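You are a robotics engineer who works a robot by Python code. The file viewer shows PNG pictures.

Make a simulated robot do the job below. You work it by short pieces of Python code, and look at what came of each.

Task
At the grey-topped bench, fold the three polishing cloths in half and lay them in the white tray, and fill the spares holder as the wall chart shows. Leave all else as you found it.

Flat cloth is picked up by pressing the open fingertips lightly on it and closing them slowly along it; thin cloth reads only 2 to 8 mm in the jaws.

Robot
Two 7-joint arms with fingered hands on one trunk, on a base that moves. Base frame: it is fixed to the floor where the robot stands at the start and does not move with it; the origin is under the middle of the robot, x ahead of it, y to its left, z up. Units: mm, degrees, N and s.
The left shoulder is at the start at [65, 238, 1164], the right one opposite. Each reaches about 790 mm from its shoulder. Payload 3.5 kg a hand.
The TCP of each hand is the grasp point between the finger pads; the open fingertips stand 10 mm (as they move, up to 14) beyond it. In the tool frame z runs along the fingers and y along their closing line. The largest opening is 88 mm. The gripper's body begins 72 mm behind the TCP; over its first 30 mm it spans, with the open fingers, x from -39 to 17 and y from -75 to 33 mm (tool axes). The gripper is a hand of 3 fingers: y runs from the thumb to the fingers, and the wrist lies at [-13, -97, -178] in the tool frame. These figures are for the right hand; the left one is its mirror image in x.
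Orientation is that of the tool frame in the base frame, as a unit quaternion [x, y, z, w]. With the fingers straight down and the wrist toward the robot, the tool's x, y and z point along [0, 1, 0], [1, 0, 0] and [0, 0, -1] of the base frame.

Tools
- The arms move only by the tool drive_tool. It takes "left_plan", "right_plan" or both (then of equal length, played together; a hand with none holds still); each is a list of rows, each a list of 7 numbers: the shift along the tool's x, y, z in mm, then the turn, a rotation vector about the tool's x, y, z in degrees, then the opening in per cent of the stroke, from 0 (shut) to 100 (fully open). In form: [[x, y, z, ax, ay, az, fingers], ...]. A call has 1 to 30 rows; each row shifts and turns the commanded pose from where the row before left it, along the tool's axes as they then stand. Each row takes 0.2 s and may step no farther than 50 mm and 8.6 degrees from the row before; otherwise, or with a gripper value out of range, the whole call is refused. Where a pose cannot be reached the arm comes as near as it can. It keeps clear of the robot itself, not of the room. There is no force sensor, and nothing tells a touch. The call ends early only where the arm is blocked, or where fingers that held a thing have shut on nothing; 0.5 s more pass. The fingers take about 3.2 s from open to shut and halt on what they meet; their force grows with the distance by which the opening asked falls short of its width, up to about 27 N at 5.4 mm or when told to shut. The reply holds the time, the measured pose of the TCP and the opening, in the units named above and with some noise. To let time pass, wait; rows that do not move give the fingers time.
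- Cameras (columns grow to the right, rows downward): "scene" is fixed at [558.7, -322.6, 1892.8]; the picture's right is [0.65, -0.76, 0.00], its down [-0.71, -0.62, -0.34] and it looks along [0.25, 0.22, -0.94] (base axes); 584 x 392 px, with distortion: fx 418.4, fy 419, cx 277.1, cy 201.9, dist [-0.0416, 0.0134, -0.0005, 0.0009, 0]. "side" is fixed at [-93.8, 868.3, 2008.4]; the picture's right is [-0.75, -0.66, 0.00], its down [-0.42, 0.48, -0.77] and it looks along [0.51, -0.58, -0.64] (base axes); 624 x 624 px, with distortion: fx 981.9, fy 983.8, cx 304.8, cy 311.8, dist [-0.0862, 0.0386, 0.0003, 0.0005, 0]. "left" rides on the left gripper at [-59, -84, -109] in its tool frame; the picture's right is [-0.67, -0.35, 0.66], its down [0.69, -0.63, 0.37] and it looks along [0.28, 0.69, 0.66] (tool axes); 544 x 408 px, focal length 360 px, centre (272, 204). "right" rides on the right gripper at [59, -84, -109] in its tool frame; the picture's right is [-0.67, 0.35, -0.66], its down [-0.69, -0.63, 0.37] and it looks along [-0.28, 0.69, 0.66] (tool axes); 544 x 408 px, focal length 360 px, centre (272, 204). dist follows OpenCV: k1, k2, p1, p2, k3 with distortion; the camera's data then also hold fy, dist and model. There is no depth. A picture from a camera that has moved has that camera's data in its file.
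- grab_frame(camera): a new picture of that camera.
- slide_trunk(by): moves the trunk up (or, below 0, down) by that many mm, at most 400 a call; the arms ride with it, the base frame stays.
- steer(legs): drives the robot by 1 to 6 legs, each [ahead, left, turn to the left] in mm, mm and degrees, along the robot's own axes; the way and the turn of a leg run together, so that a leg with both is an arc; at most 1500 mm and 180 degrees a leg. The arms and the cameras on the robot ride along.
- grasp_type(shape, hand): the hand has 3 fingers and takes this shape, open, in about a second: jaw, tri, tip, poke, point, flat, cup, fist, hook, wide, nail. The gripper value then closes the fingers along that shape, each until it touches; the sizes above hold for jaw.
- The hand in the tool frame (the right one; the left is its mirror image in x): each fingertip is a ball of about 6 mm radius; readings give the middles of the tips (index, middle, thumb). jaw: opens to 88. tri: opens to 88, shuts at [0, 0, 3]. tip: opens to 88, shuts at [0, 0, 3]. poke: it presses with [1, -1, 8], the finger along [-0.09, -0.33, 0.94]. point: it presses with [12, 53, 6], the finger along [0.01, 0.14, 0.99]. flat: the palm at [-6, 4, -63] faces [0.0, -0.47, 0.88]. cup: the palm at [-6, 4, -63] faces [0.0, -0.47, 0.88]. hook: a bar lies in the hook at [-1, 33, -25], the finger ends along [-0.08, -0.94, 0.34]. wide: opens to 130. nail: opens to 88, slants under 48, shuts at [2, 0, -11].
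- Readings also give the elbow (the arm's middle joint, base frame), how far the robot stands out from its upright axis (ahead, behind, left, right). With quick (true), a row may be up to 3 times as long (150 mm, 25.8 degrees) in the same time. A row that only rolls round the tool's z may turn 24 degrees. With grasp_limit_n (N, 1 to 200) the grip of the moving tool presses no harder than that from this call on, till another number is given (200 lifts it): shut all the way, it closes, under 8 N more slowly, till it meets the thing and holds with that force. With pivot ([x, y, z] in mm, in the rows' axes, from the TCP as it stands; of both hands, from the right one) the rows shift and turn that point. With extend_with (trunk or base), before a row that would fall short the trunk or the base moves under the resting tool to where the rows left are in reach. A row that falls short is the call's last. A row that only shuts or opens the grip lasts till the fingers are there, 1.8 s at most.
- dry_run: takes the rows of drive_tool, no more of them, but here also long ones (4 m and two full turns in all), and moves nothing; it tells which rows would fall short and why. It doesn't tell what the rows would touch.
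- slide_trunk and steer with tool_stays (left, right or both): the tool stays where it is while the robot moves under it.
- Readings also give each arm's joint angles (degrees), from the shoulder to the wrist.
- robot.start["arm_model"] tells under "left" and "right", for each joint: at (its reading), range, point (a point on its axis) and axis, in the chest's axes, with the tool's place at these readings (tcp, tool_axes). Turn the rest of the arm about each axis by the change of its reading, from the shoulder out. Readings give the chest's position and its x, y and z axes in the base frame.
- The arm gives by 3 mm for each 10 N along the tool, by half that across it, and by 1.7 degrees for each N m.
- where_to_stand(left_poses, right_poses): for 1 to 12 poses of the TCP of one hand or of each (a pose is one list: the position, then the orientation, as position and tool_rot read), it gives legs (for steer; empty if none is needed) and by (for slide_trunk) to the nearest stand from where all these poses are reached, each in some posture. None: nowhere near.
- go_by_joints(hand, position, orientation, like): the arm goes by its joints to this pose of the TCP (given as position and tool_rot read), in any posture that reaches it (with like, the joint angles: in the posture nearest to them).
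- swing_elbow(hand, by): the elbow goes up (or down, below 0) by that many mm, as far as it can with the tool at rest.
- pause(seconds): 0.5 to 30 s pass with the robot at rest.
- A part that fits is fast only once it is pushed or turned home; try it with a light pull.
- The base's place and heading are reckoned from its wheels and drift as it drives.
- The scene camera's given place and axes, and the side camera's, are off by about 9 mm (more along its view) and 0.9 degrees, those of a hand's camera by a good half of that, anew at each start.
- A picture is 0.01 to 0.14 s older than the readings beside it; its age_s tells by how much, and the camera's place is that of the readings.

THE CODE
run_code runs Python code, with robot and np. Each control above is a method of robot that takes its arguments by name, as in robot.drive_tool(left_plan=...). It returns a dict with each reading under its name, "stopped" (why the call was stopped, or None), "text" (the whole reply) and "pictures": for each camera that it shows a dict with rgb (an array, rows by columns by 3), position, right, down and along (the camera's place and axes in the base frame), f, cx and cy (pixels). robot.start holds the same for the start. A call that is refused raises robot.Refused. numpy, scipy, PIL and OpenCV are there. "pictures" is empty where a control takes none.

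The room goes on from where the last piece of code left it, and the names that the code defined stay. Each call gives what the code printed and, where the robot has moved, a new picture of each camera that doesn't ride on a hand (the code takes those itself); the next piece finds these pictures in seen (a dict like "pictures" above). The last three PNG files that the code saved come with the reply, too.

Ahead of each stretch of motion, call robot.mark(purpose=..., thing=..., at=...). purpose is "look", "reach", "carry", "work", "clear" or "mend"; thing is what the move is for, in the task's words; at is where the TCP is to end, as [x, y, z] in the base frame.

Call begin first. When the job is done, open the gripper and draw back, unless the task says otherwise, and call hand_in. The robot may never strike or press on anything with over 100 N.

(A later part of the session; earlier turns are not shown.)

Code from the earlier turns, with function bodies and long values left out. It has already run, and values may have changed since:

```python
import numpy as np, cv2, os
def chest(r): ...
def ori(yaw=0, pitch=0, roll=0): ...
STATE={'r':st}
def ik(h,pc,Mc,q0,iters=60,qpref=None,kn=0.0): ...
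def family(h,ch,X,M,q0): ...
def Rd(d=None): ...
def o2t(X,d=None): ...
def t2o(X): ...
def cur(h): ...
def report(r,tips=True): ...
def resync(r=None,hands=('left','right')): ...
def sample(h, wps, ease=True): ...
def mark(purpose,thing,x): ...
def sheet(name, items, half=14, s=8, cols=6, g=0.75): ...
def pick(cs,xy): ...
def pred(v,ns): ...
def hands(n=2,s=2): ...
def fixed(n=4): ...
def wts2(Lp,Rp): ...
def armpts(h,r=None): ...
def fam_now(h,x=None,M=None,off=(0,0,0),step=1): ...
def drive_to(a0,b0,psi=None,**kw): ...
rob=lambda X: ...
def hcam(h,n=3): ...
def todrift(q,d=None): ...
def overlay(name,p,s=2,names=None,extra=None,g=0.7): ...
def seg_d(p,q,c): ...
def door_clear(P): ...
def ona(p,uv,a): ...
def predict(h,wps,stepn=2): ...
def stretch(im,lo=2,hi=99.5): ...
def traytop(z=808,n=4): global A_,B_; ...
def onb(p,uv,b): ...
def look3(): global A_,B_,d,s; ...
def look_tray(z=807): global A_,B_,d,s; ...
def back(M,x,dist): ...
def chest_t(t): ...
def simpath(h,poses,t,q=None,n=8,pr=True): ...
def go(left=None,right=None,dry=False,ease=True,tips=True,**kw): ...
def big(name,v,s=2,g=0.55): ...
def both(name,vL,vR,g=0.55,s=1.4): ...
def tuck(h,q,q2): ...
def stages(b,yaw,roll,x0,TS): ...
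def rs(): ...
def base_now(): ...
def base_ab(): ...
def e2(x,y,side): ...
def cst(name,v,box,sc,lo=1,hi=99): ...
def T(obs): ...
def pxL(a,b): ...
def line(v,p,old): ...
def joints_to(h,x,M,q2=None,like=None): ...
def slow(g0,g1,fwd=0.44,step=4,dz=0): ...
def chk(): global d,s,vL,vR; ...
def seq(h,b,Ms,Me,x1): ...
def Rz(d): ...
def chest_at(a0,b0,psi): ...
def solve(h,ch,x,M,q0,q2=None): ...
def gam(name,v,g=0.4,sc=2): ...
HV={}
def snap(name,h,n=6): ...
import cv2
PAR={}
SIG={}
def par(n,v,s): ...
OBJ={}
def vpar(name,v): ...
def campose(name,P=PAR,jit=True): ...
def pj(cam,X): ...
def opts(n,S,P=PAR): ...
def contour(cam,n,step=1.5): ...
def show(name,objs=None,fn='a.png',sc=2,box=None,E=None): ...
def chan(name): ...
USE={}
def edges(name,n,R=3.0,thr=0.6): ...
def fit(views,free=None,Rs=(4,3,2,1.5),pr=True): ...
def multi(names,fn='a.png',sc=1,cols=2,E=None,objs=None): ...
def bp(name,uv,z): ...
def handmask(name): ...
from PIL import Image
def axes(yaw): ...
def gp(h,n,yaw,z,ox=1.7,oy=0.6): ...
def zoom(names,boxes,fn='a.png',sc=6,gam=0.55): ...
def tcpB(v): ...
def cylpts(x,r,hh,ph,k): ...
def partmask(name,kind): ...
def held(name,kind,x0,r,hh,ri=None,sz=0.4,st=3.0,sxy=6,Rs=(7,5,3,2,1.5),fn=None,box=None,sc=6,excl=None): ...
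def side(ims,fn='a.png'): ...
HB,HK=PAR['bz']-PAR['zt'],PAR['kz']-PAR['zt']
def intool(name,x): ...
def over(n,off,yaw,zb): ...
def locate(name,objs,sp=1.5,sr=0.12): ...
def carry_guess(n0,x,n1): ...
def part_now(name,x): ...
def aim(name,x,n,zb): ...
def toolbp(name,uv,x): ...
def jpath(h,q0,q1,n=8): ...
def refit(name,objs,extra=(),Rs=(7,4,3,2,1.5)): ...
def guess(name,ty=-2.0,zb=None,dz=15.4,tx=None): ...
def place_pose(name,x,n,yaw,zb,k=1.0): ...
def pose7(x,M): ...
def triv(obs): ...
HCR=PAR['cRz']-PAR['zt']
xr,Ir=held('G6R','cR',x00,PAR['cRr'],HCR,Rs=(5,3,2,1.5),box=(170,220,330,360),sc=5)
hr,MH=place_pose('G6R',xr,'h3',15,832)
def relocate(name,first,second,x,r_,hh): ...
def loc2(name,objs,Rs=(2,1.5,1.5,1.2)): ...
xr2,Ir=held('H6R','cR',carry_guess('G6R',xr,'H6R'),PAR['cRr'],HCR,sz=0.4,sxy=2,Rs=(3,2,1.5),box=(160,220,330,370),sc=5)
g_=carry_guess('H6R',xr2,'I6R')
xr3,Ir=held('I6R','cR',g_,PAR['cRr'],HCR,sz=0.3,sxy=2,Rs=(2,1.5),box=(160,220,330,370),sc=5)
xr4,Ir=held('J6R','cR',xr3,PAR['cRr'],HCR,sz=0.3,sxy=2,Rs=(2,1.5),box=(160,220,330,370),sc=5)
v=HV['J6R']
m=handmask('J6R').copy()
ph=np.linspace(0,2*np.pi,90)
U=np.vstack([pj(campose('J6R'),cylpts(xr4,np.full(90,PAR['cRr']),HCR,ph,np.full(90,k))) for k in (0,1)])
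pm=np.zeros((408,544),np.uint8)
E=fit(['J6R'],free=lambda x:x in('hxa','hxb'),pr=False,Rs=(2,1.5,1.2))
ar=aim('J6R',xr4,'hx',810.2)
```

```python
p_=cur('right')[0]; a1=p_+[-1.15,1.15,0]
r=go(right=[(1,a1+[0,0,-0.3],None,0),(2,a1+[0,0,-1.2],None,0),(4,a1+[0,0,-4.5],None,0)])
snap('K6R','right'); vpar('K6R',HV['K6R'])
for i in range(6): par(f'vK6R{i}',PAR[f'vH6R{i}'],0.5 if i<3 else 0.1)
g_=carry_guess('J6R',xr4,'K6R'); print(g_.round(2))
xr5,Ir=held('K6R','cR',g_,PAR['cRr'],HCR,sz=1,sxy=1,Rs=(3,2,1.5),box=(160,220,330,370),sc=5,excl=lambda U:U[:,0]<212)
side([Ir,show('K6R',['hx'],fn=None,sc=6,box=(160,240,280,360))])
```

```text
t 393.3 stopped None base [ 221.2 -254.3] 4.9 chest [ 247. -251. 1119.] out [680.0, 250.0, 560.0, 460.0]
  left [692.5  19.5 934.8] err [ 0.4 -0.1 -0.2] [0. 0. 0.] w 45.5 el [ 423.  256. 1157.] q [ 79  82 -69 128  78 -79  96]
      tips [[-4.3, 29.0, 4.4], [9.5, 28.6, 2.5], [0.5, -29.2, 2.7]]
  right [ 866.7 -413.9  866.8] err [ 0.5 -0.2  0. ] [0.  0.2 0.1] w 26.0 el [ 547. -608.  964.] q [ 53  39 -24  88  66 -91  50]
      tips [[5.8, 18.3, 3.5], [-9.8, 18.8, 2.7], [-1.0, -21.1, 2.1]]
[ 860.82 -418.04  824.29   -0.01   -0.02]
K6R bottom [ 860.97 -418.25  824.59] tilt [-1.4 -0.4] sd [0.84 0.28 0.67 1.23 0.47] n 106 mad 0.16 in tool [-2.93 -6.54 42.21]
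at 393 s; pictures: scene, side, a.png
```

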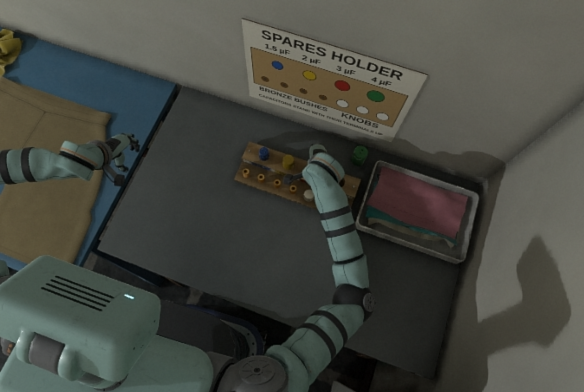

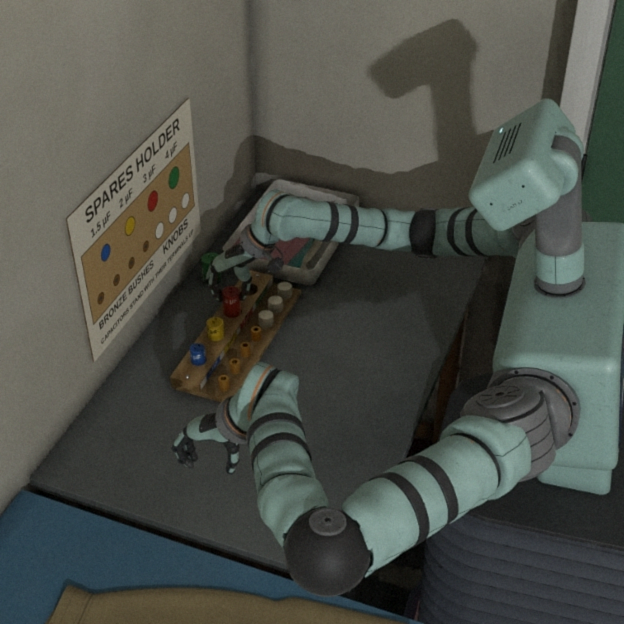

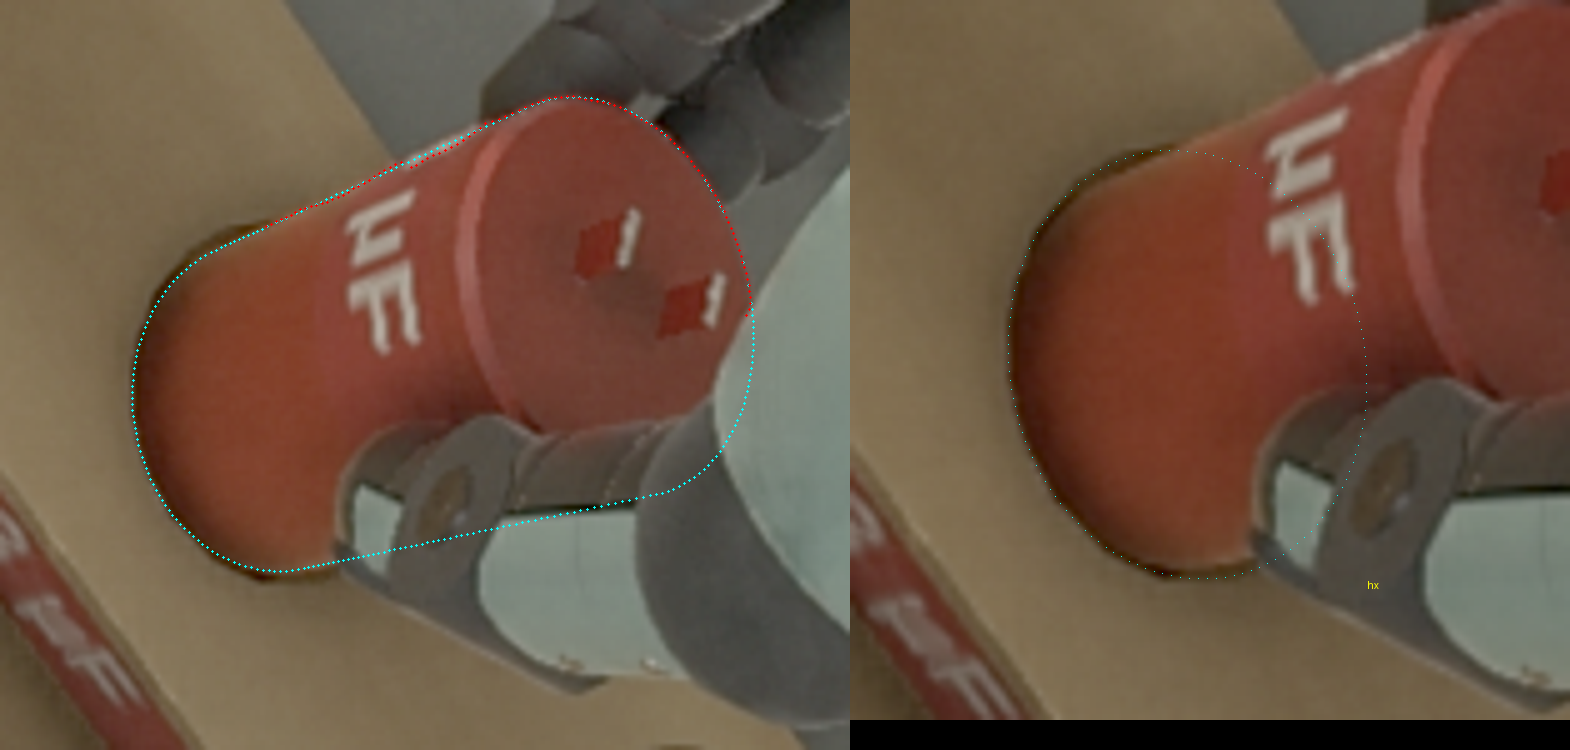

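```python
p_=cur('right')[0]; a2=np.array([p_[0]-0.1,p_[1],853.4])
r=go(right=[(4,a2,None,0)])
snap('D6R','right'); vpar('D6R',HV['D6R'])
for i in range(6): par(f'vD6R{i}',PAR[f'vH6R{i}'],0.5 if i<3 else 0.1)
g_=carry_guess('J6R',xr4,'D6R'); print(g_.round(2))
xr5,Ir=held('D6R','cR',g_,PAR['cRr'],HCR,sz=1,sxy=1,Rs=(3,2,1.5),box=(160,220,330,370),sc=5,excl=lambda U:U[:,0]<235)
assert not r['stopped'] and xr5[2]<812.5
mark('clear','red capacitor',a2+[-1.5,0,38])
r=go(right=[(1,None,None,52)],tips=False)
MG=ori(5,0); gR=gp('right','cG',5,PAR['cGz']-7,2.6,-4.5)
wr=[(4,a2+[-1.5,-0.5,37],MH,53),(8,(900,-465,898),ori(11,0),54),(13,gR+[-8,0,45],MG,54)]
r=go(right=wr+[(17,gR,MG,54)],dry=True); assert r['text'].startswith('every')
mark('reach','green capacitor',gR+[-8,0,45])
r=go(right=wr,tips=False)
snap('A10R','right'); vpar('A10R',HV['A10R'])
try: E=refit('A10R',['cG'])
except AssertionError as ex_: print(ex_)
side([Ir,show('A10R',['cG','h3','h4'],fn=None,E=E)])
```

```text
t 394.4 stopped None base [ 221.2 -254.3] 4.9 chest [ 247. -251. 1119.] out [680.0, 250.0, 560.0, 460.0]
  left [692.4  19.5 934.9] err [ 0.3 -0.1 -0.1] [0. 0. 0.] w 45.5 el [ 423.  256. 1157.] q [ 79  82 -69 128  78 -79  96]
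      tips [[-4.3, 29.0, 4.4], [9.5, 28.6, 2.5], [0.5, -29.2, 2.7]]
  right [ 866.5 -414.1  854. ] err [ 0.4 -0.4  0.6] [0.2 0.2 0.1] w 26.0 el [ 543. -608.  959.] q [ 52  39 -25  87  64 -89  49]
      tips [[5.8, 18.3, 3.5], [-9.8, 18.8, 2.7], [-1.0, -21.1, 2.1]]
[ 860.69 -418.29  811.47   -0.01   -0.02]
D6R bottom [ 860.72 -418.75  811.6 ] tilt [-0.4 -0.4] sd [0.85 0.62 0.7  1.37 0.75] n 84 mad 0.15 in tool [-3.35 -6.75 42.39]
t 395.7 stopped None base [ 221.2 -254.3] 4.9 chest [ 247. -251. 1119.] out [690.0, 250.0, 560.0, 460.0]
  left [692.4  19.5 934.8] err [ 0.3 -0.1 -0.2] [0. 0. 0.] w 45.5 el [ 423.  256. 1157.] q [ 79  82 -69 128  78 -79  96]
  right [ 866.6 -414.1  853.3] err [ 0.5 -0.4 -0.1] [0.  0.2 0.1] w 44.5 el [ 543. -608.  959.] q [ 52  39 -25  87  64 -89  49]
right max step 20.3 1.6
every row is in reach
t 398.8 stopped None base [ 221.2 -254.3] 4.9 chest [ 247. -251. 1119.] out [760.0, 250.0, 560.0, 450.0]
  left [692.4  19.3 934.9] err [ 0.2 -0.3 -0.1] [0. 0. 0.] w 45.5 el [ 423.  256. 1157.] q [ 79  82 -69 128  78 -79  96]
  right [ 951.5 -520.3  892. ] err [ 0.8 -0.3  0.1] [ 0.1 -0.1  0.1] w 47.2 el [ 577. -603. 1015.] q [ 64  41 -20  60  66 -82  36]
cG [ 955.42 -521.86] moved [1.   1.12] n 170 mad 0.31 {}
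at 399 s; pictures: scene, side, a.png
```

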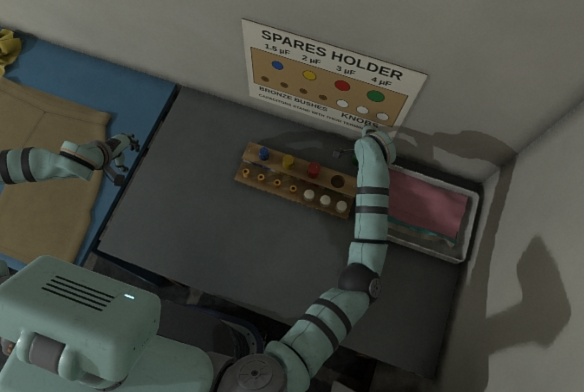

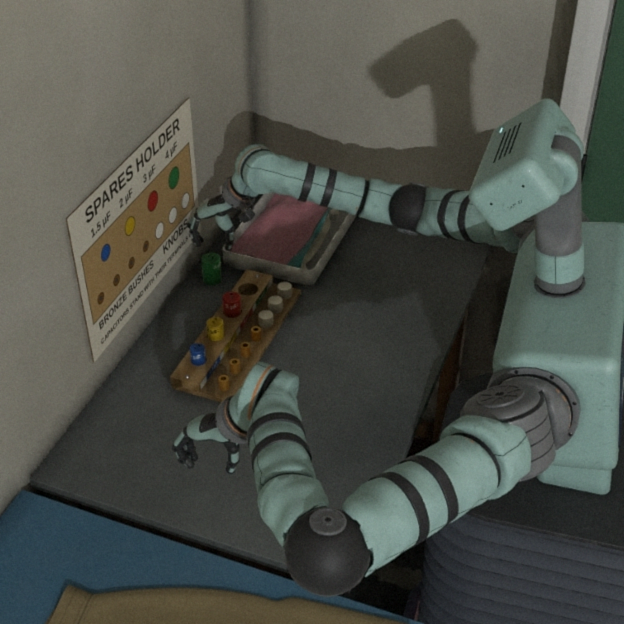

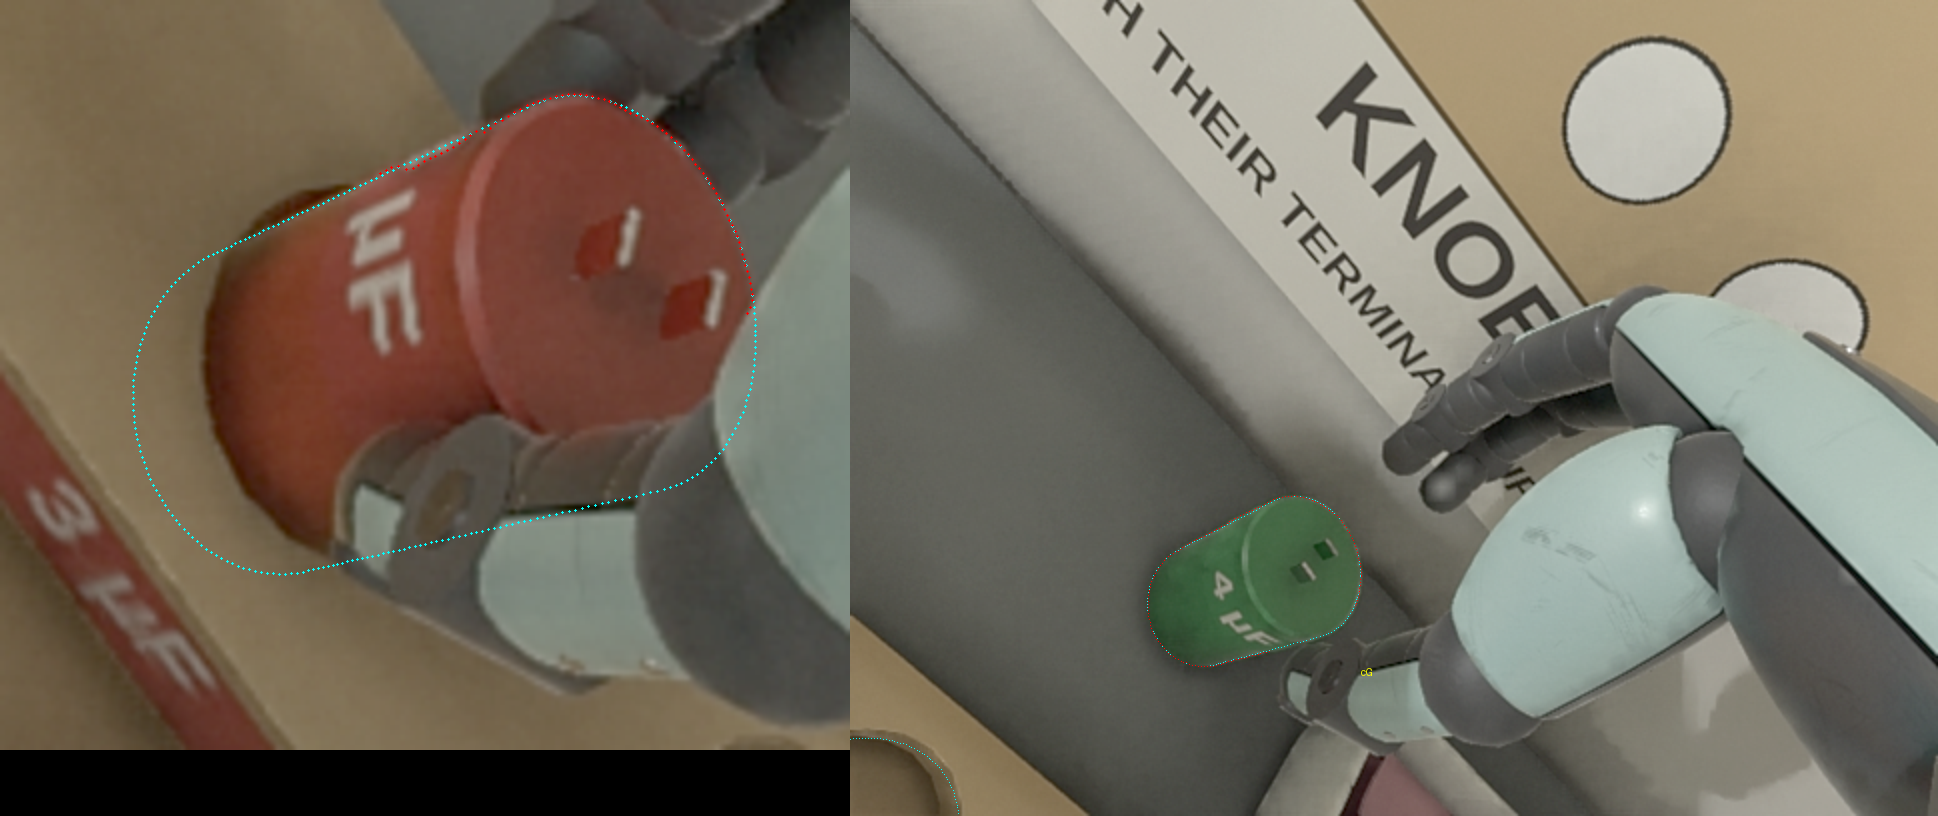

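```python
gR=gp('right','cG',5,PAR['cGz']-7,2.6,-4.5)+[-0.8,0,0]
mark('reach','green capacitor',gR)
r=go(right=[(2,gR+[0,0,28],MG,54),(6,gR,MG,54)],tips=False)
assert not r['stopped']
r=go(right=[(1,None,None,0)])
snap('G7R','right'); HCG=PAR['cGz']-PAR['zt']
xr,Ir=held('G7R','cG',[PAR['cGa'],PAR['cGb'],PAR['zt'],0,0],PAR['cGr'],HCG,Rs=(5,3,2,1.5),box=(160,215,330,370),sc=5); side([Ir])
hr,MH=place_pose('G7R',xr,'h4',5,831.5); hr=hr+[0.8,0.8,0]; p_=cur('right')[0]
wr=[(4,p_+[-3,1,40],MG,0),(9,hr+[8,-3,9],MH,0),(12,hr,MH,0)]; predict('right',wr,6); go(right=wr,dry=True);
```

```text
t 400.6 stopped None base [ 221.2 -254.3] 4.9 chest [ 247. -251. 1119.] out [770.0, 250.0, 560.0, 440.0]
  left [692.5  19.4 934.8] err [ 0.3 -0.2 -0.2] [0. 0. 0.] w 45.5 el [ 423.  256. 1157.] q [ 79  82 -69 128  78 -79  96]
  right [ 959.8 -519.1  846.9] err [ 1.  -0.2 -0. ] [ 0.1 -0.1  0.1] w 47.2 el [ 578. -589. 1003.] q [ 63  38 -22  53  62 -73  30]
t 402.1 stopped None base [ 221.2 -254.3] 4.9 chest [ 247. -251. 1119.] out [770.0, 250.0, 560.0, 440.0]
  left [692.5  19.4 934.9] err [ 0.3 -0.2 -0.1] [0. 0. 0.] w 45.5 el [ 423.  256. 1157.] q [ 79  82 -69 128  78 -79  96]
      tips [[-4.3, 29.0, 4.4], [9.5, 28.6, 2.5], [0.5, -29.2, 2.7]]
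  right [ 959.9 -519.   846.9] err [ 1.  -0.1 -0. ] [ 0.1 -0.1  0.1] w 29.4 el [ 578. -589. 1003.] q [ 63  38 -22  53  62 -73  30]
      tips [[5.4, 20.3, 2.1], [-10.3, 21.6, 3.2], [0.1, -22.4, 3.5]]
G7R bottom [ 955.57 -521.34  800.9 ] tilt [-0.8 -0.1] sd [0.21 0.1  0.36 0.52 0.27] n 178 mad 0.21 in tool [-1.99 -4.57 45.99]
   right 6 e 0.0 [ 59.  42. -20.  69.  66. -86.  42.] el [ 566. -613.  999.] wr [ 831. -529. 1069.] 222.0
   right 12 e 0.0 [ 50.  45. -20.  90.  68. -94.  56.] el [ 532. -641.  972.] wr [ 771. -508. 1060.] 194.0
right max step 24.0 0.2
every row is in reach
at 402 s; pictures: scene, side, a.png
```

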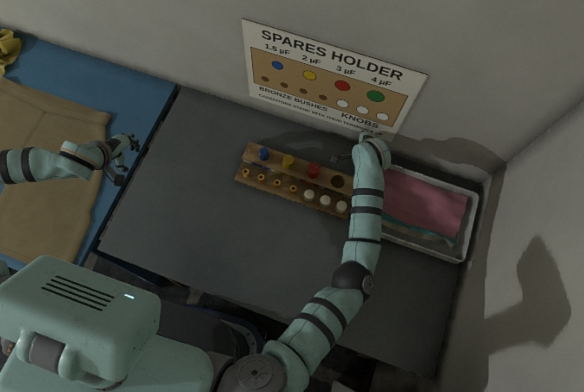

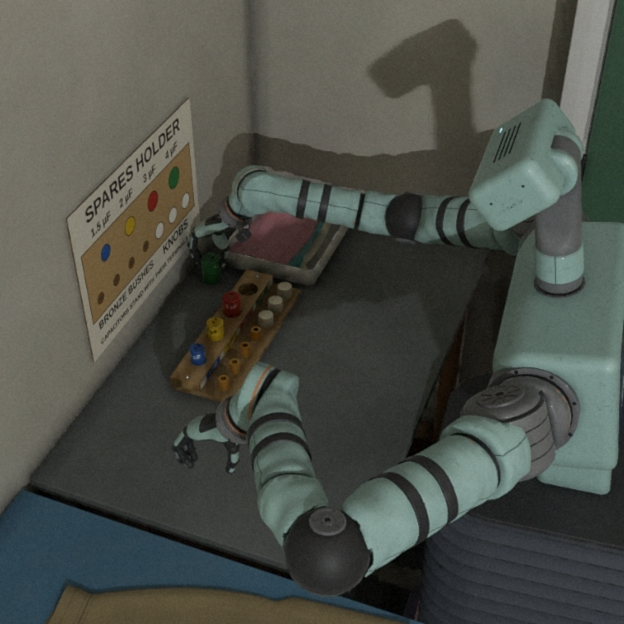

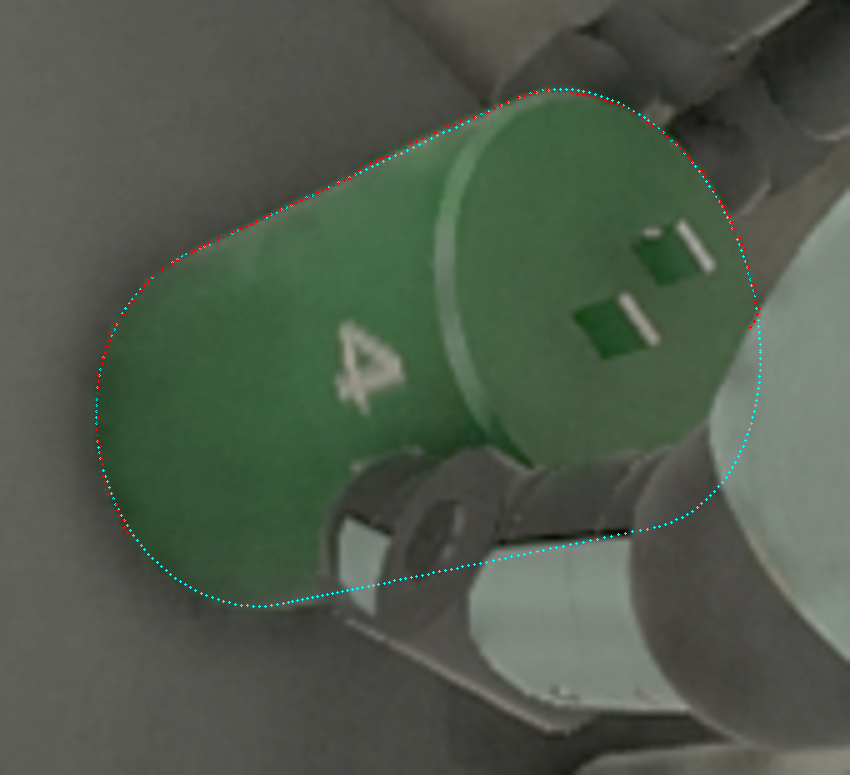

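```python
def rim(name,x,r_,hh,hole,Rs=(3,2,1.5,1.2),d0=(0,0)):
    v=HV[name]; v.pop('mask',None); m=handmask(name).copy(); ph=np.linspace(0,2*np.pi,90)
    U=np.vstack([pj(campose(name),cylpts(x,np.full(90,r_),hh,ph,np.full(90,k))) for k in (0,1)])
    pm=np.zeros((408,544),np.uint8); cv2.fillConvexPoly(pm,cv2.convexHull(np.round(U).astype(np.int32)),1); v['mask']=m|(cv2.dilate(pm,np.ones((5,5),np.uint8))>0)
    OBJ['hx']=dict(prof=[(hole+'r','zh')],hull=False,circ=[0]); par('hxa',PAR[hole+'a']+d0[0],2); par('hxb',PAR[hole+'b']+d0[1],2)
    USE[name]=['hx']; E=fit([name],free=lambda x:x in('hxa','hxb'),pr=False,Rs=Rs); e=E[name,'hx']
    print('rim',round(PAR['hxa'],2),round(PAR['hxb'],2),len(e[0]),round(float(np.median(np.abs(((pj(campose(name),opts('hx',e[0]))-e[1])*e[0][:,5:7]).sum(1)))),2)); return E
mark('carry','green capacitor',hr)
r=go(right=wr)
snap('H7R','right'); vpar('H7R',HV['H7R'])
xr2,Ir=held('H7R','cG',carry_guess('G7R',xr,'H7R'),PAR['cGr'],HCG,sz=0.3,sxy=2,Rs=(3,2,1.5),box=(160,215,330,370),sc=5)
E=rim('H7R',xr2,PAR['cGr'],HCG,'h4',d0=(0.8,0.8))
side([Ir,show('H7R',['hx'],fn=None,sc=6,box=(155,240,280,365),E=E)]); ar=aim('H7R',xr2,'hx',810.2)
```

```text
t 404.8 stopped None base [ 221.2 -254.3] 4.9 chest [ 247. -251. 1119.] out [680.0, 250.0, 560.0, 490.0]
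  left [692.4  19.2 934.9] err [ 0.3 -0.4 -0.1] [0. 0. 0.] w 45.5 el [ 423.  256. 1157.] q [ 79  82 -69 128  78 -79  96]
      tips [[-4.3, 29.0, 4.4], [9.5, 28.6, 2.5], [0.5, -29.2, 2.7]]
  right [ 866.9 -487.   877.5] err [0.4 0.  0.1] [ 0.  0. -0.] w 29.3 el [ 531. -644.  975.] q [ 50  46 -21  90  68 -93  56]
      tips [[5.6, 20.2, 3.1], [-8.1, 19.6, 3.2], [1.0, -23.7, 3.1]]
H7R bottom [ 861.35 -488.72  831.8 ] tilt [ 0.2 -0. ] sd [0.22 0.14 0.28 0.5  0.26] n 145 mad 0.18 in tool [-1.26 -5.06 45.76]
rim 861.42 -488.9 67 0.16
right part at [ 861.35 -488.72  831.8 ] to go [  0.08  -0.18 -21.6 ]
at 405 s; pictures: scene, side, a.png
```

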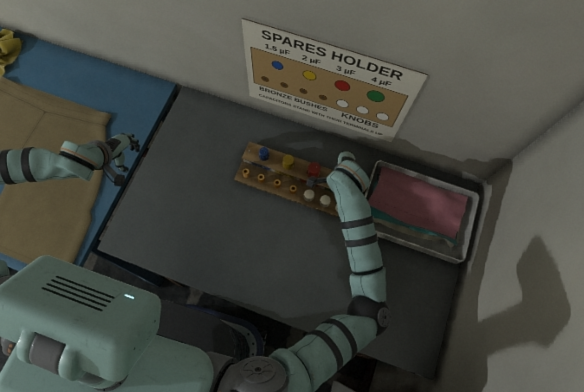

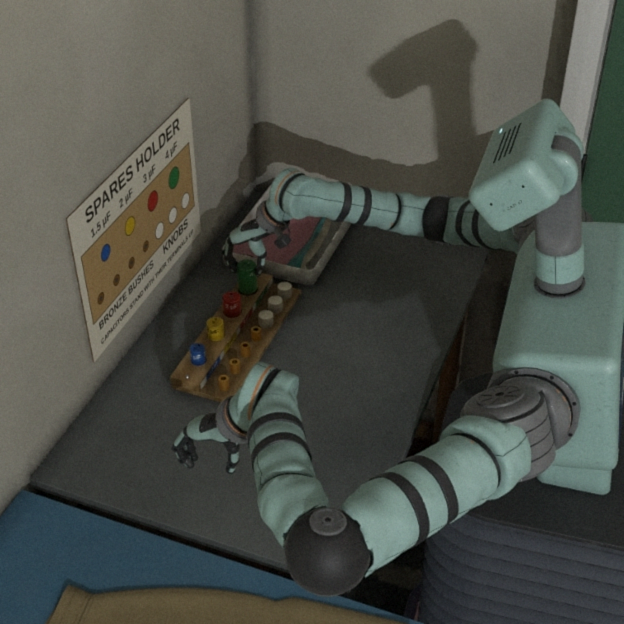

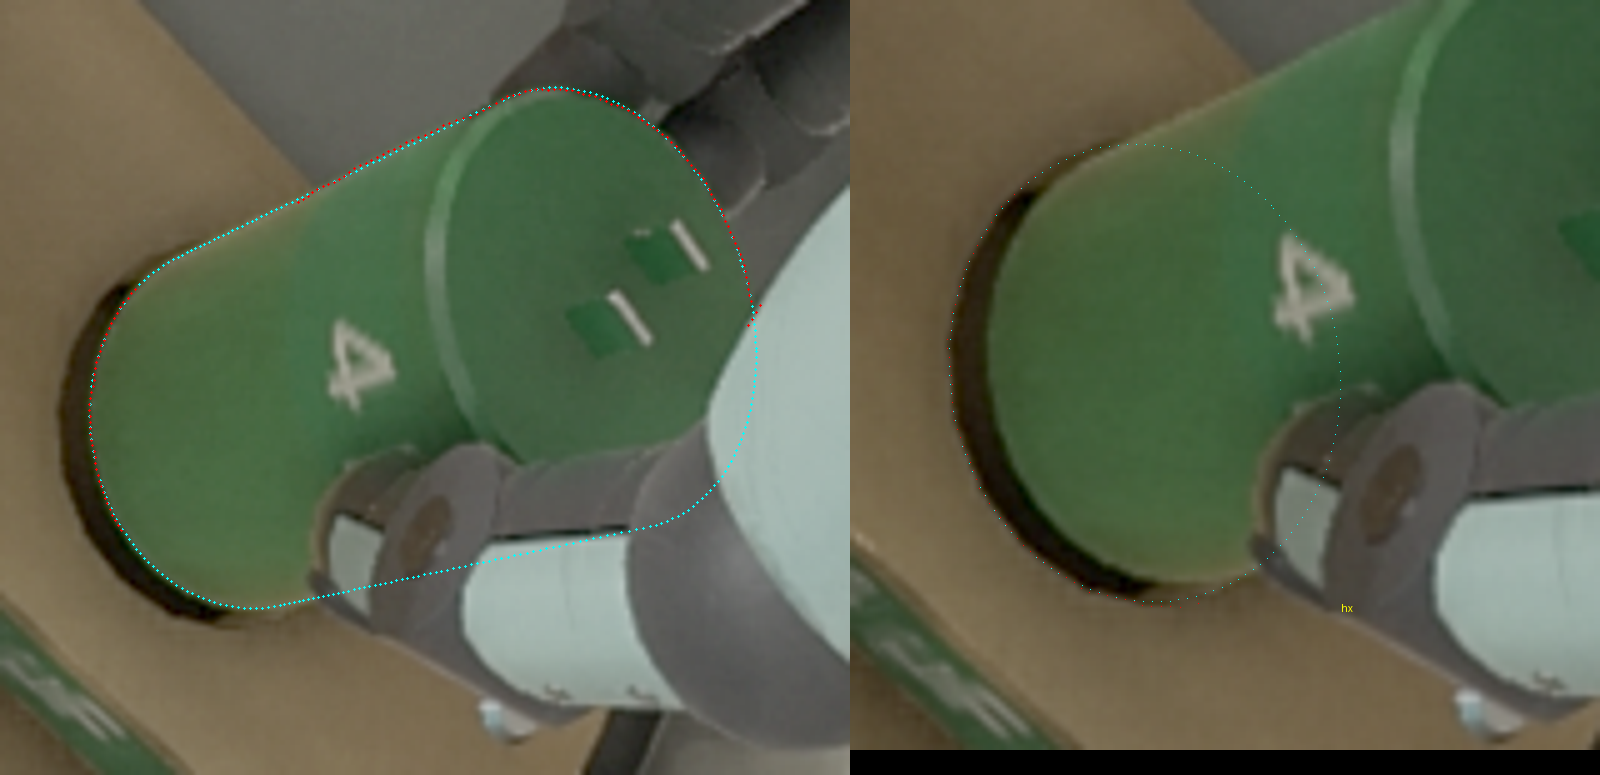

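```python
mark('work','green capacitor into its hole',ar)
r=go(right=[(4,ar+[0,0,13.8],None,0)],tips=False)
snap('K7R','right'); vpar('K7R',HV['K7R'])
g_=carry_guess('H7R',xr2,'K7R'); print(g_.round(2))
xr3,I0=held('K7R','cG',g_,PAR['cGr'],HCG,sz=1,sxy=1,Rs=(3,2,1.5),box=(160,215,330,370),sc=4,excl=lambda U:U[:,0]<212)
side([I0])
assert not r['stopped'] and xr3[2]<825.6
r=go(right=[(4,np.array([ar[0],ar[1],856.0]),None,0)])
snap('D7R','right'); vpar('D7R',HV['D7R'])
g_=carry_guess('H7R',xr2,'D7R'); print(g_.round(2))
xr4,Ir=held('D7R','cG',g_,PAR['cGr'],HCG,sz=1,sxy=1,Rs=(3,2,1.5),box=(160,215,330,370),sc=4,excl=lambda U:U[:,0]<232)
side([I0,Ir])
```

```text
t 405.8 stopped None base [ 221.2 -254.3] 4.9 chest [ 247. -251. 1119.] out [680.0, 250.0, 560.0, 490.0]
  left [692.6  19.3 934.8] err [ 0.4 -0.4 -0.2] [0. 0. 0.] w 45.5 el [ 423.  256. 1157.] q [ 79  82 -69 128  78 -79  96]
  right [ 867.7 -487.7  870.3] err [ 1.2 -0.4  0.7] [-0.1 -0.1  0.1] w 29.3 el [ 529. -643.  972.] q [ 49  46 -21  89  67 -92  56]
[ 862.09 -489.49  824.57    0.      0.  ]
K7R bottom [ 862.43 -489.58  825.12] tilt [-1.2  0.7] sd [0.81 0.48 0.67 1.12 0.66] n 98 mad 0.21 in tool [-1.42 -4.89 45.24]
t 407.6 stopped None base [ 221.2 -254.3] 4.9 chest [ 246. -251. 1119.] out [680.0, 250.0, 560.0, 490.0]
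  left [692.4  19.3 934.9] err [ 0.2 -0.3 -0.1] [0. 0. 0.] w 45.5 el [ 423.  256. 1157.] q [ 79  82 -69 128  78 -79  96]
      tips [[-4.3, 29.0, 4.4], [9.5, 28.6, 2.5], [0.5, -29.2, 2.7]]
  right [ 868.  -486.7  856.6] err [1.4 0.5 0.6] [ 0.1 -0.1 -0. ] w 29.3 el [ 527. -641.  966.] q [ 48  45 -22  88  65 -90  55]
      tips [[5.6, 20.2, 3.1], [-8.1, 19.6, 3.2], [1.0, -23.7, 3.1]]
[ 862.5  -488.62  811.01    0.      0.  ]
D7R bottom [ 863.15 -488.34  811.97] tilt [-2.1  0.3] sd [0.81 0.55 0.67 1.12 0.73] n 88 mad 0.16 in tool [-1.33 -4.44 44.68]
at 408 s; pictures: scene, side, a.png
```

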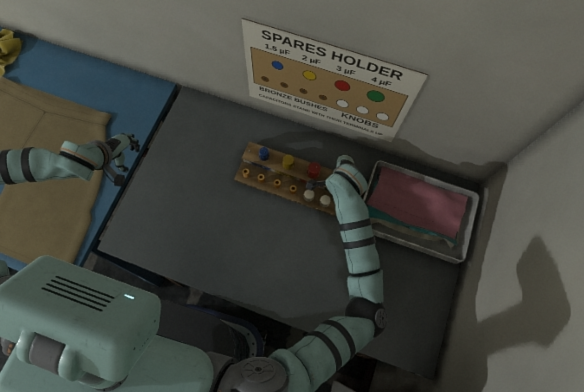

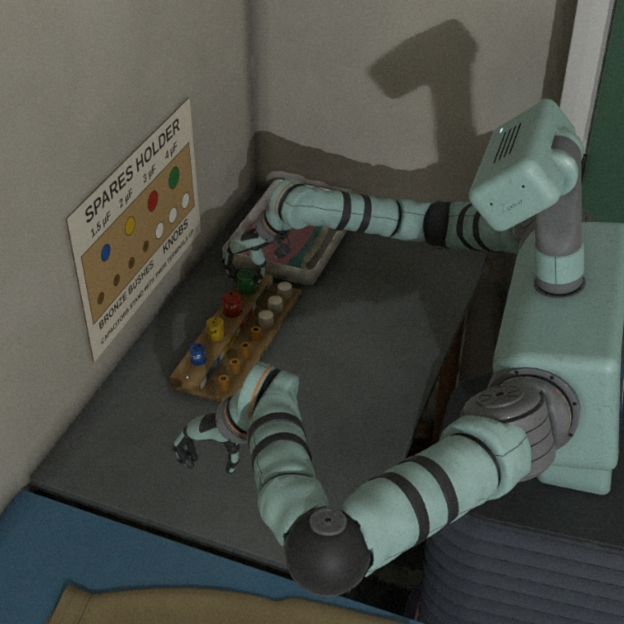

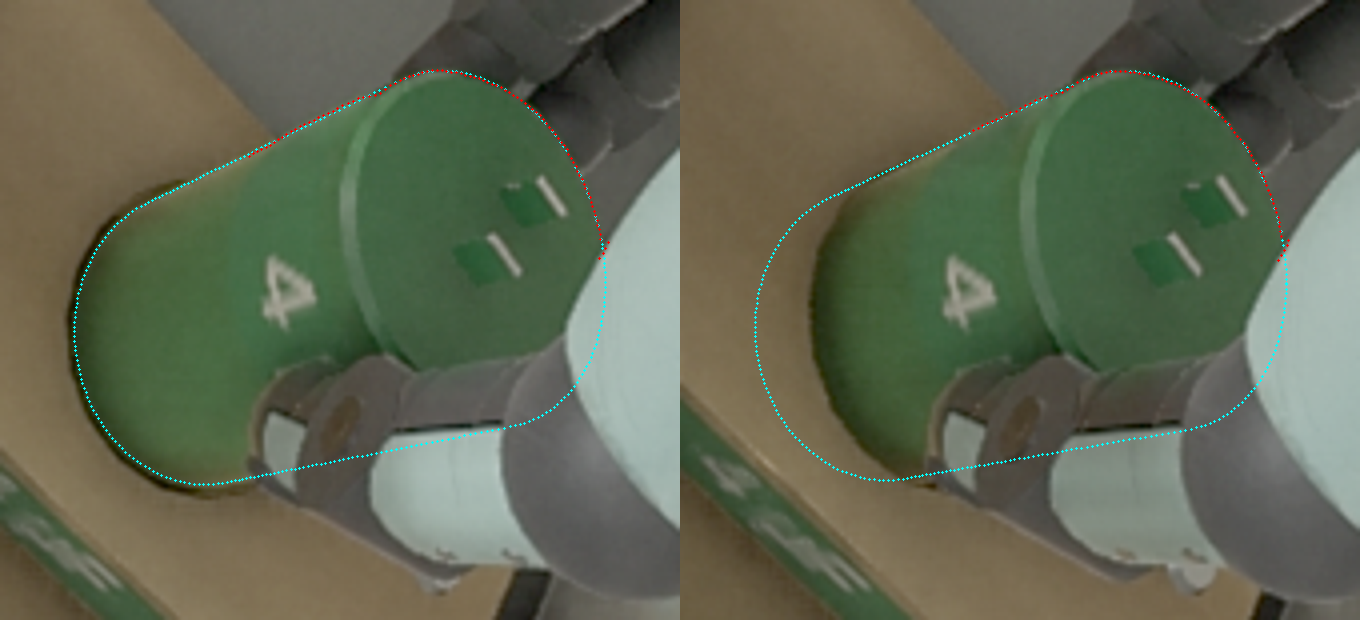

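```python
p_=cur('right')[0]; MF=ori(0,0)
wr=[(4,p_+[-1,0,40],MH,57),(7,p_+[-35,15,72],ori(4,0),60),(12,(715,-420,940),MF,65)]
predict('right',wr,3)
r=go(right=wr,dry=True); assert r['text'].startswith('every')
c_,Cm_=chest(STATE['r']); q_,e_,P_,m_=solve('right',(c_,Cm_),(715,-420,940),MF,STATE['r']['right_joint angles']); assert door_clear(P_)>110
mark('clear','green capacitor',(715,-420,940))
r=go(right=[(1,None,None,56)],tips=False)
r=go(right=wr,tips=False); print(door_clear(armpts('right')))
snap('F1R','right'); snap('F1L','left')
s,d=fixed(8)
cst('a.png',s,(215,40,495,280),4); cst('b.png',d,(130,140,380,420),4)
multi(['F1L','F1R'],objs=['bp1'],fn='c.png',sc=2,cols=1)
```

```text
right 3 e 0.0 [ 51.  47. -21.  90.  69. -95.  57.] el [ 534. -644.  978.] wr [ 771. -508. 1066.] 193.0
   right 6 e 0.0 [  52.   49.  -20.   97.   74. -103.   65.] el [ 535. -653.  990.] wr [ 750. -499. 1102.] 188.0
   right 9 e 0.0 [  49.   52.  -22.  115.   80. -115.   86.] el [ 522. -669.  991.] wr [ 681. -465. 1116.] 173.0
   right 12 e 0.0 [  50.   55.  -27.  130.   88. -127.  108.] el [ 522. -676. 1002.] wr [ 616. -432. 1121.] 168.0
right max step 34.0 1.1
every row is in reach
t 409.0 stopped None base [ 221.2 -254.3] 4.9 chest [ 247. -251. 1119.] out [680.0, 250.0, 560.0, 490.0]
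  left [692.5  19.3 934.9] err [ 0.3 -0.3 -0.1] [0. 0. 0.] w 45.5 el [ 423.  256. 1157.] q [ 79  82 -69 128  78 -79  96]
  right [ 868.  -486.6  856.1] err [1.5 0.6 0.1] [ 0.  0. -0.] w 49.6 el [ 527. -641.  966.] q [ 48  45 -22  88  65 -90  55]
t 411.8 stopped None base [ 221.2 -254.3] 4.9 chest [ 246. -251. 1119.] out [550.0, 250.0, 560.0, 520.0]
  left [692.5  19.4 934.8] err [ 0.3 -0.2 -0.2] [0. 0. 0.] w 45.5 el [ 423.  256. 1157.] q [ 79  82 -69 128  78 -79  96]
  right [ 715.8 -419.5  940.7] err [0.8 0.5 0.7] [-0.1 -0.2  0. ] w 58.2 el [ 520. -677. 1004.] q [  50   55  -28  130   87 -127  108]
167.0
at 412 s; pictures: scene, side, a.png, b.png, c.png
```

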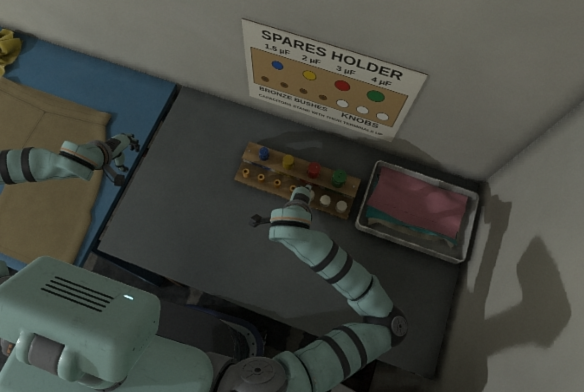

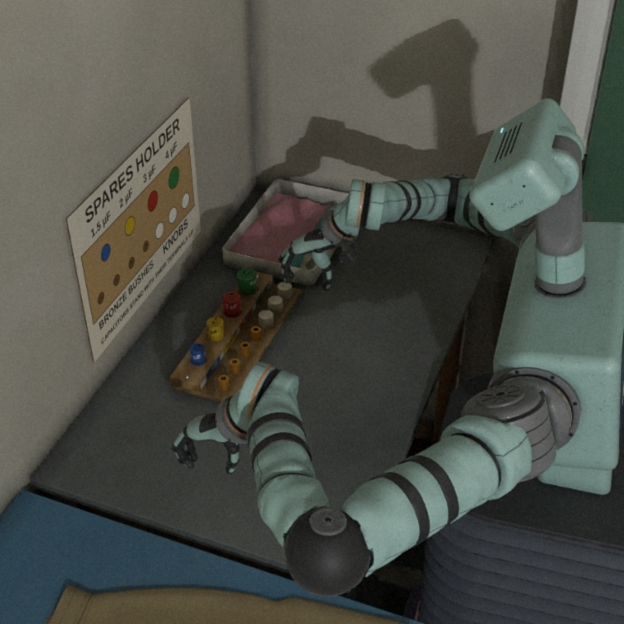

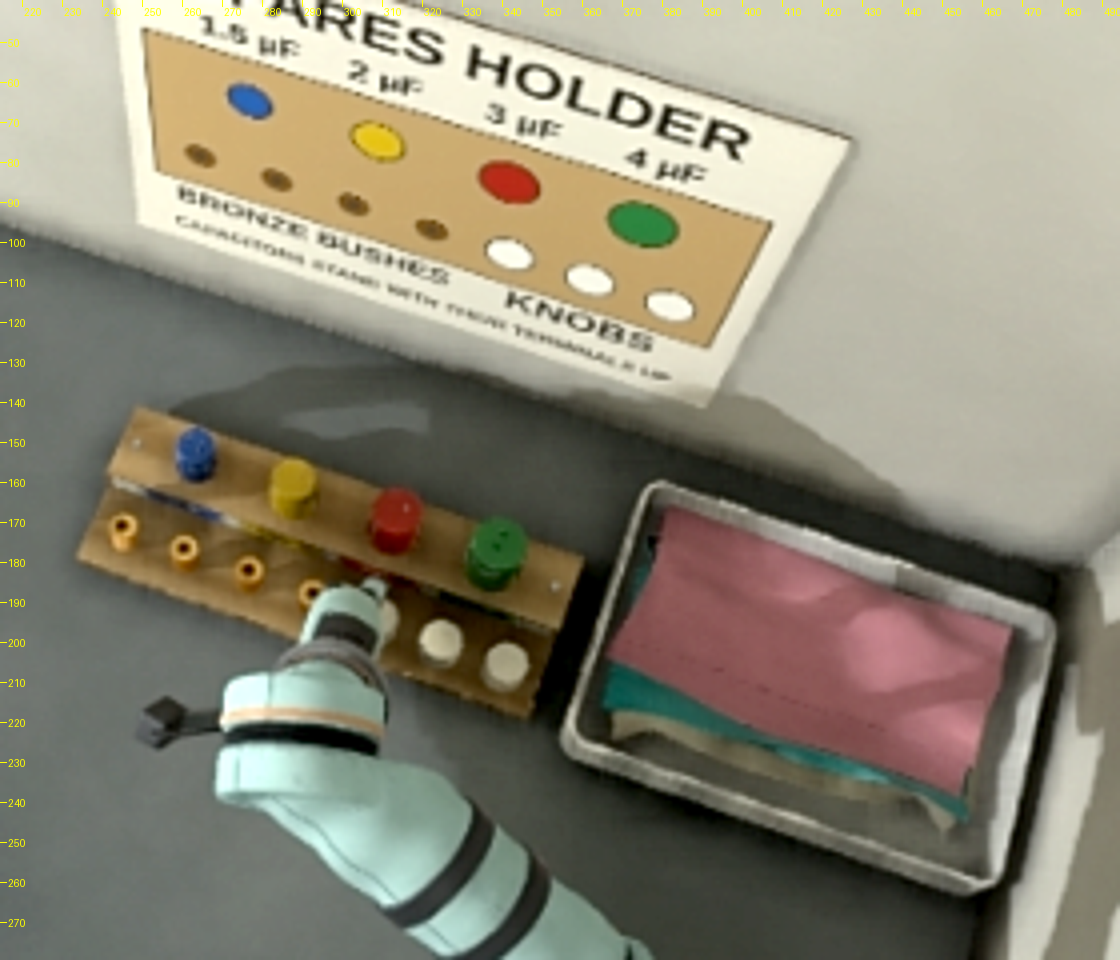

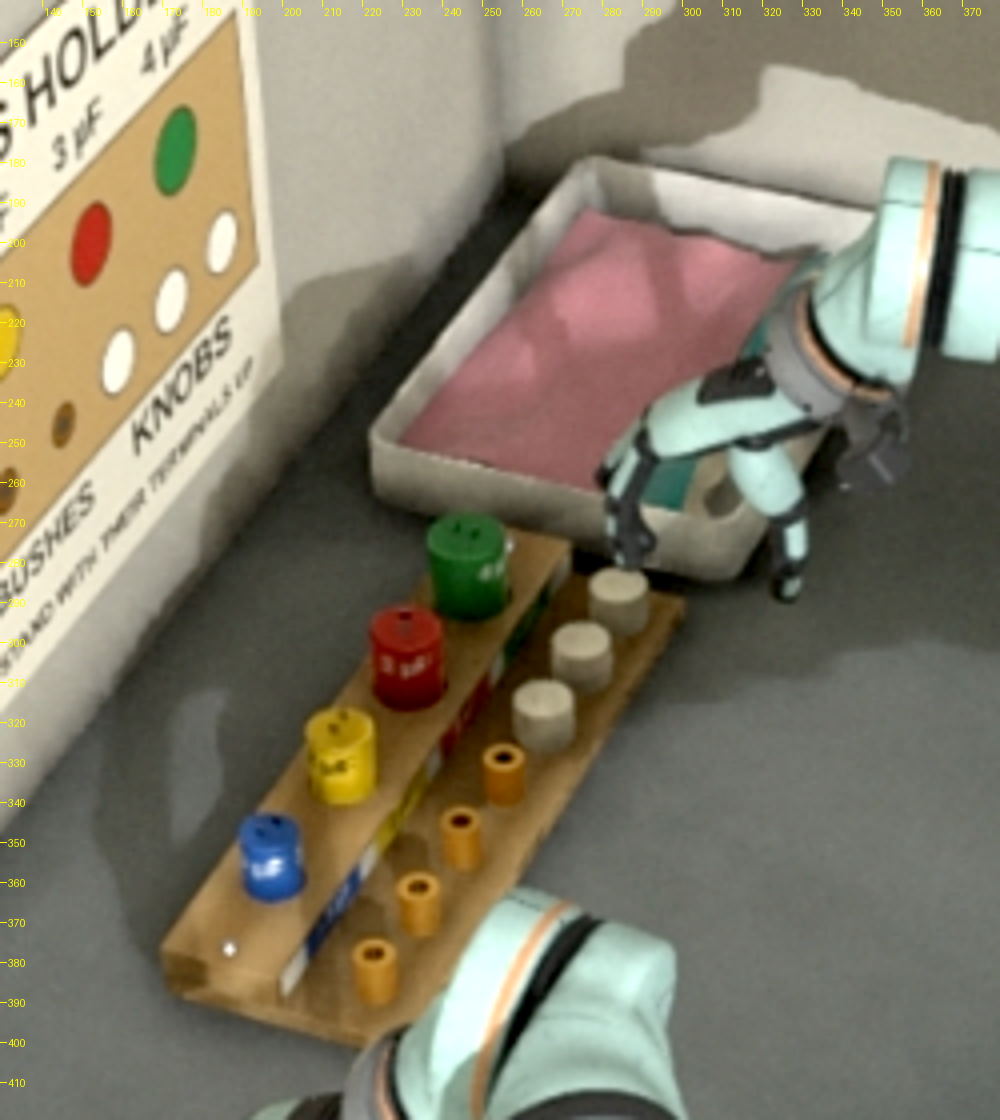

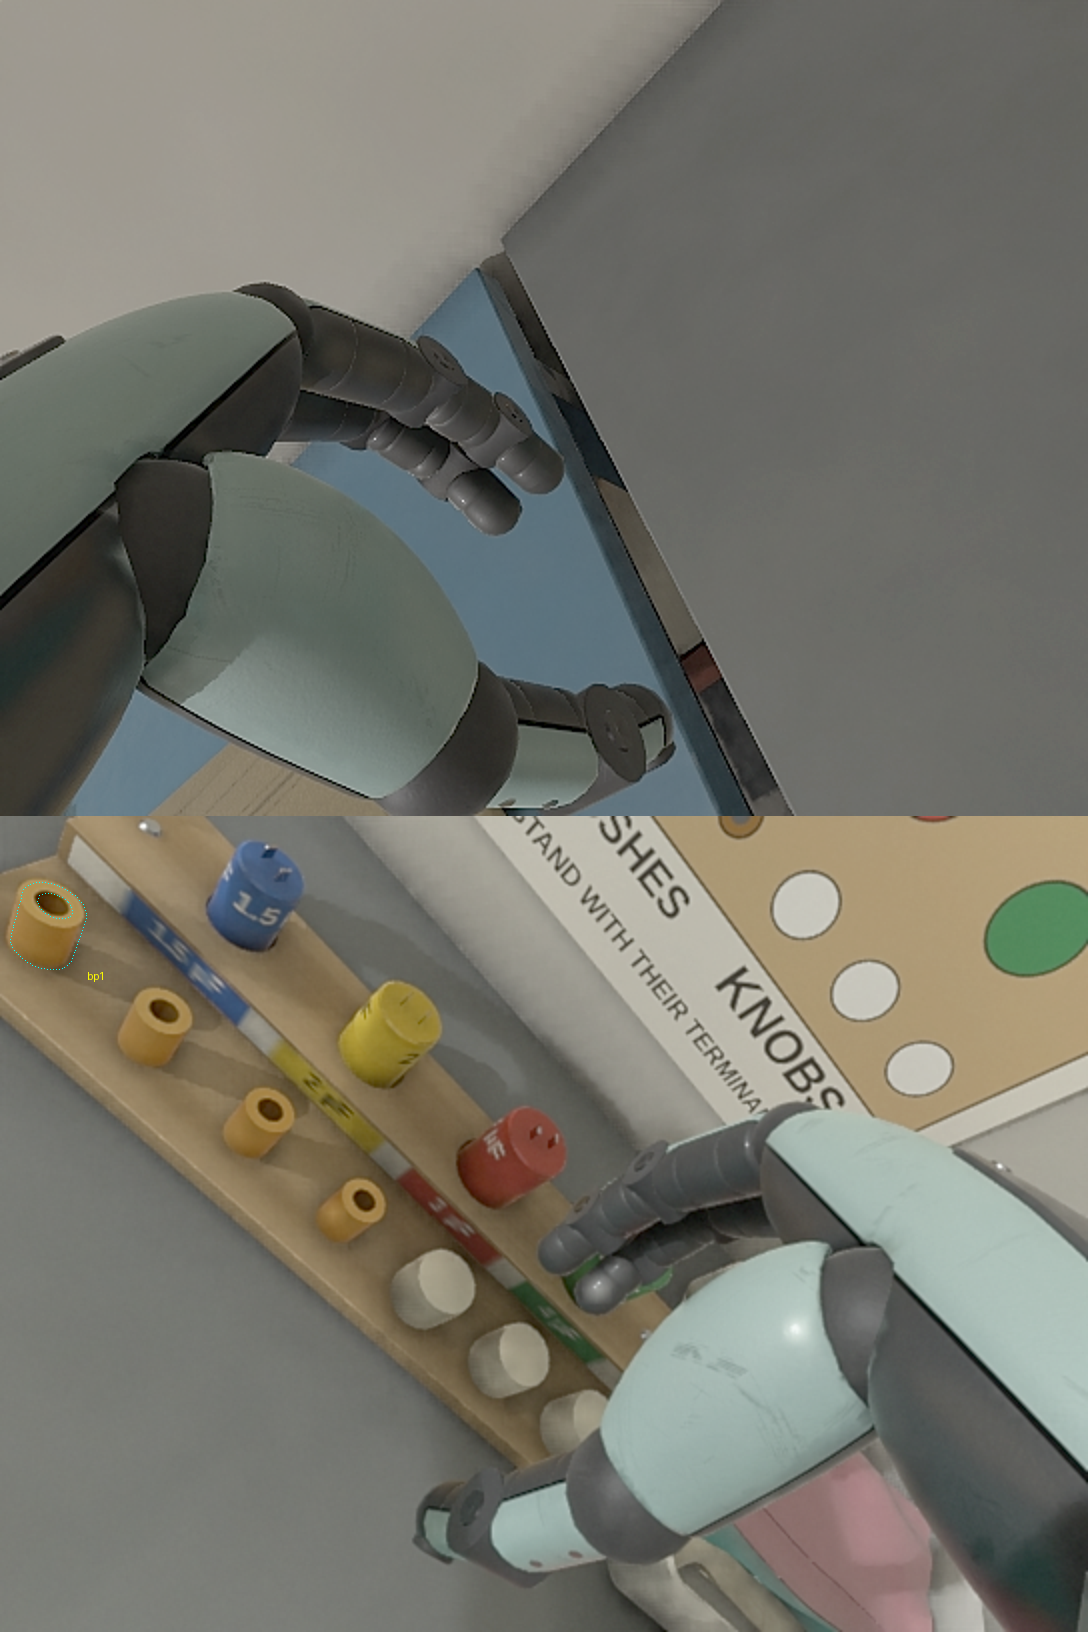

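```python
HV['F1R']['mask']=np.zeros((408,544),bool)
E=locate('F1R',['bp1','bp2','bp3','bp4'],sp=2,sr=0.3)
par('kz2',810.4+HK,0.1)
for k in (5,6,7):
    OBJ[f'kp{k}']=dict(prof=[('kr','zs'),('kr','kz2')],hull=True,circ=[]); par(f'kp{k}a',PAR[f'p{k}a'],0.6); par(f'kp{k}b',PAR[f'p{k}b'],0.6)
for c_,h_ in (('cB','h1'),('cY','h2'),('cR','h3'),('cG','h4')):
    par(c_+'z2',PAR[c_+'z']+9.8,0.1); OBJ[c_+'s']=dict(prof=[(c_+'r','zh'),(c_+'r',c_+'z2')],hull=True,circ=[]); par(c_+'sa',PAR[h_+'a'],1); par(c_+'sb',PAR[h_+'b'],1)
show('F1R',['bp1','bp2','bp3','bp4','kp5','kp6','kp7','cBs','cYs','cRs','cGs'],fn='a.png',sc=3,box=(0,0,360,340))
S0=robot.start['pictures']
f_=lambda a:Image.fromarray((255*(np.asarray(a,float)/255)**0.7).clip(0,255).astype(np.uint8))
side([f_(S0['scene']['rgb']).resize((876,588)),f_(s['rgb']).resize((876,588))],'b.png')
side([f_(S0['side']['rgb']),f_(d['rgb'])],'c.png')
```

```text
F1R view shift at part [ 0.01 -0.71 -0.77] {'bp1': (116, 0.13), 'bp2': (107, 0.13), 'bp3': (99, 0.12), 'bp4': (92, 0.15)}
at 412 s; pictures: a.png, b.png, c.png
```

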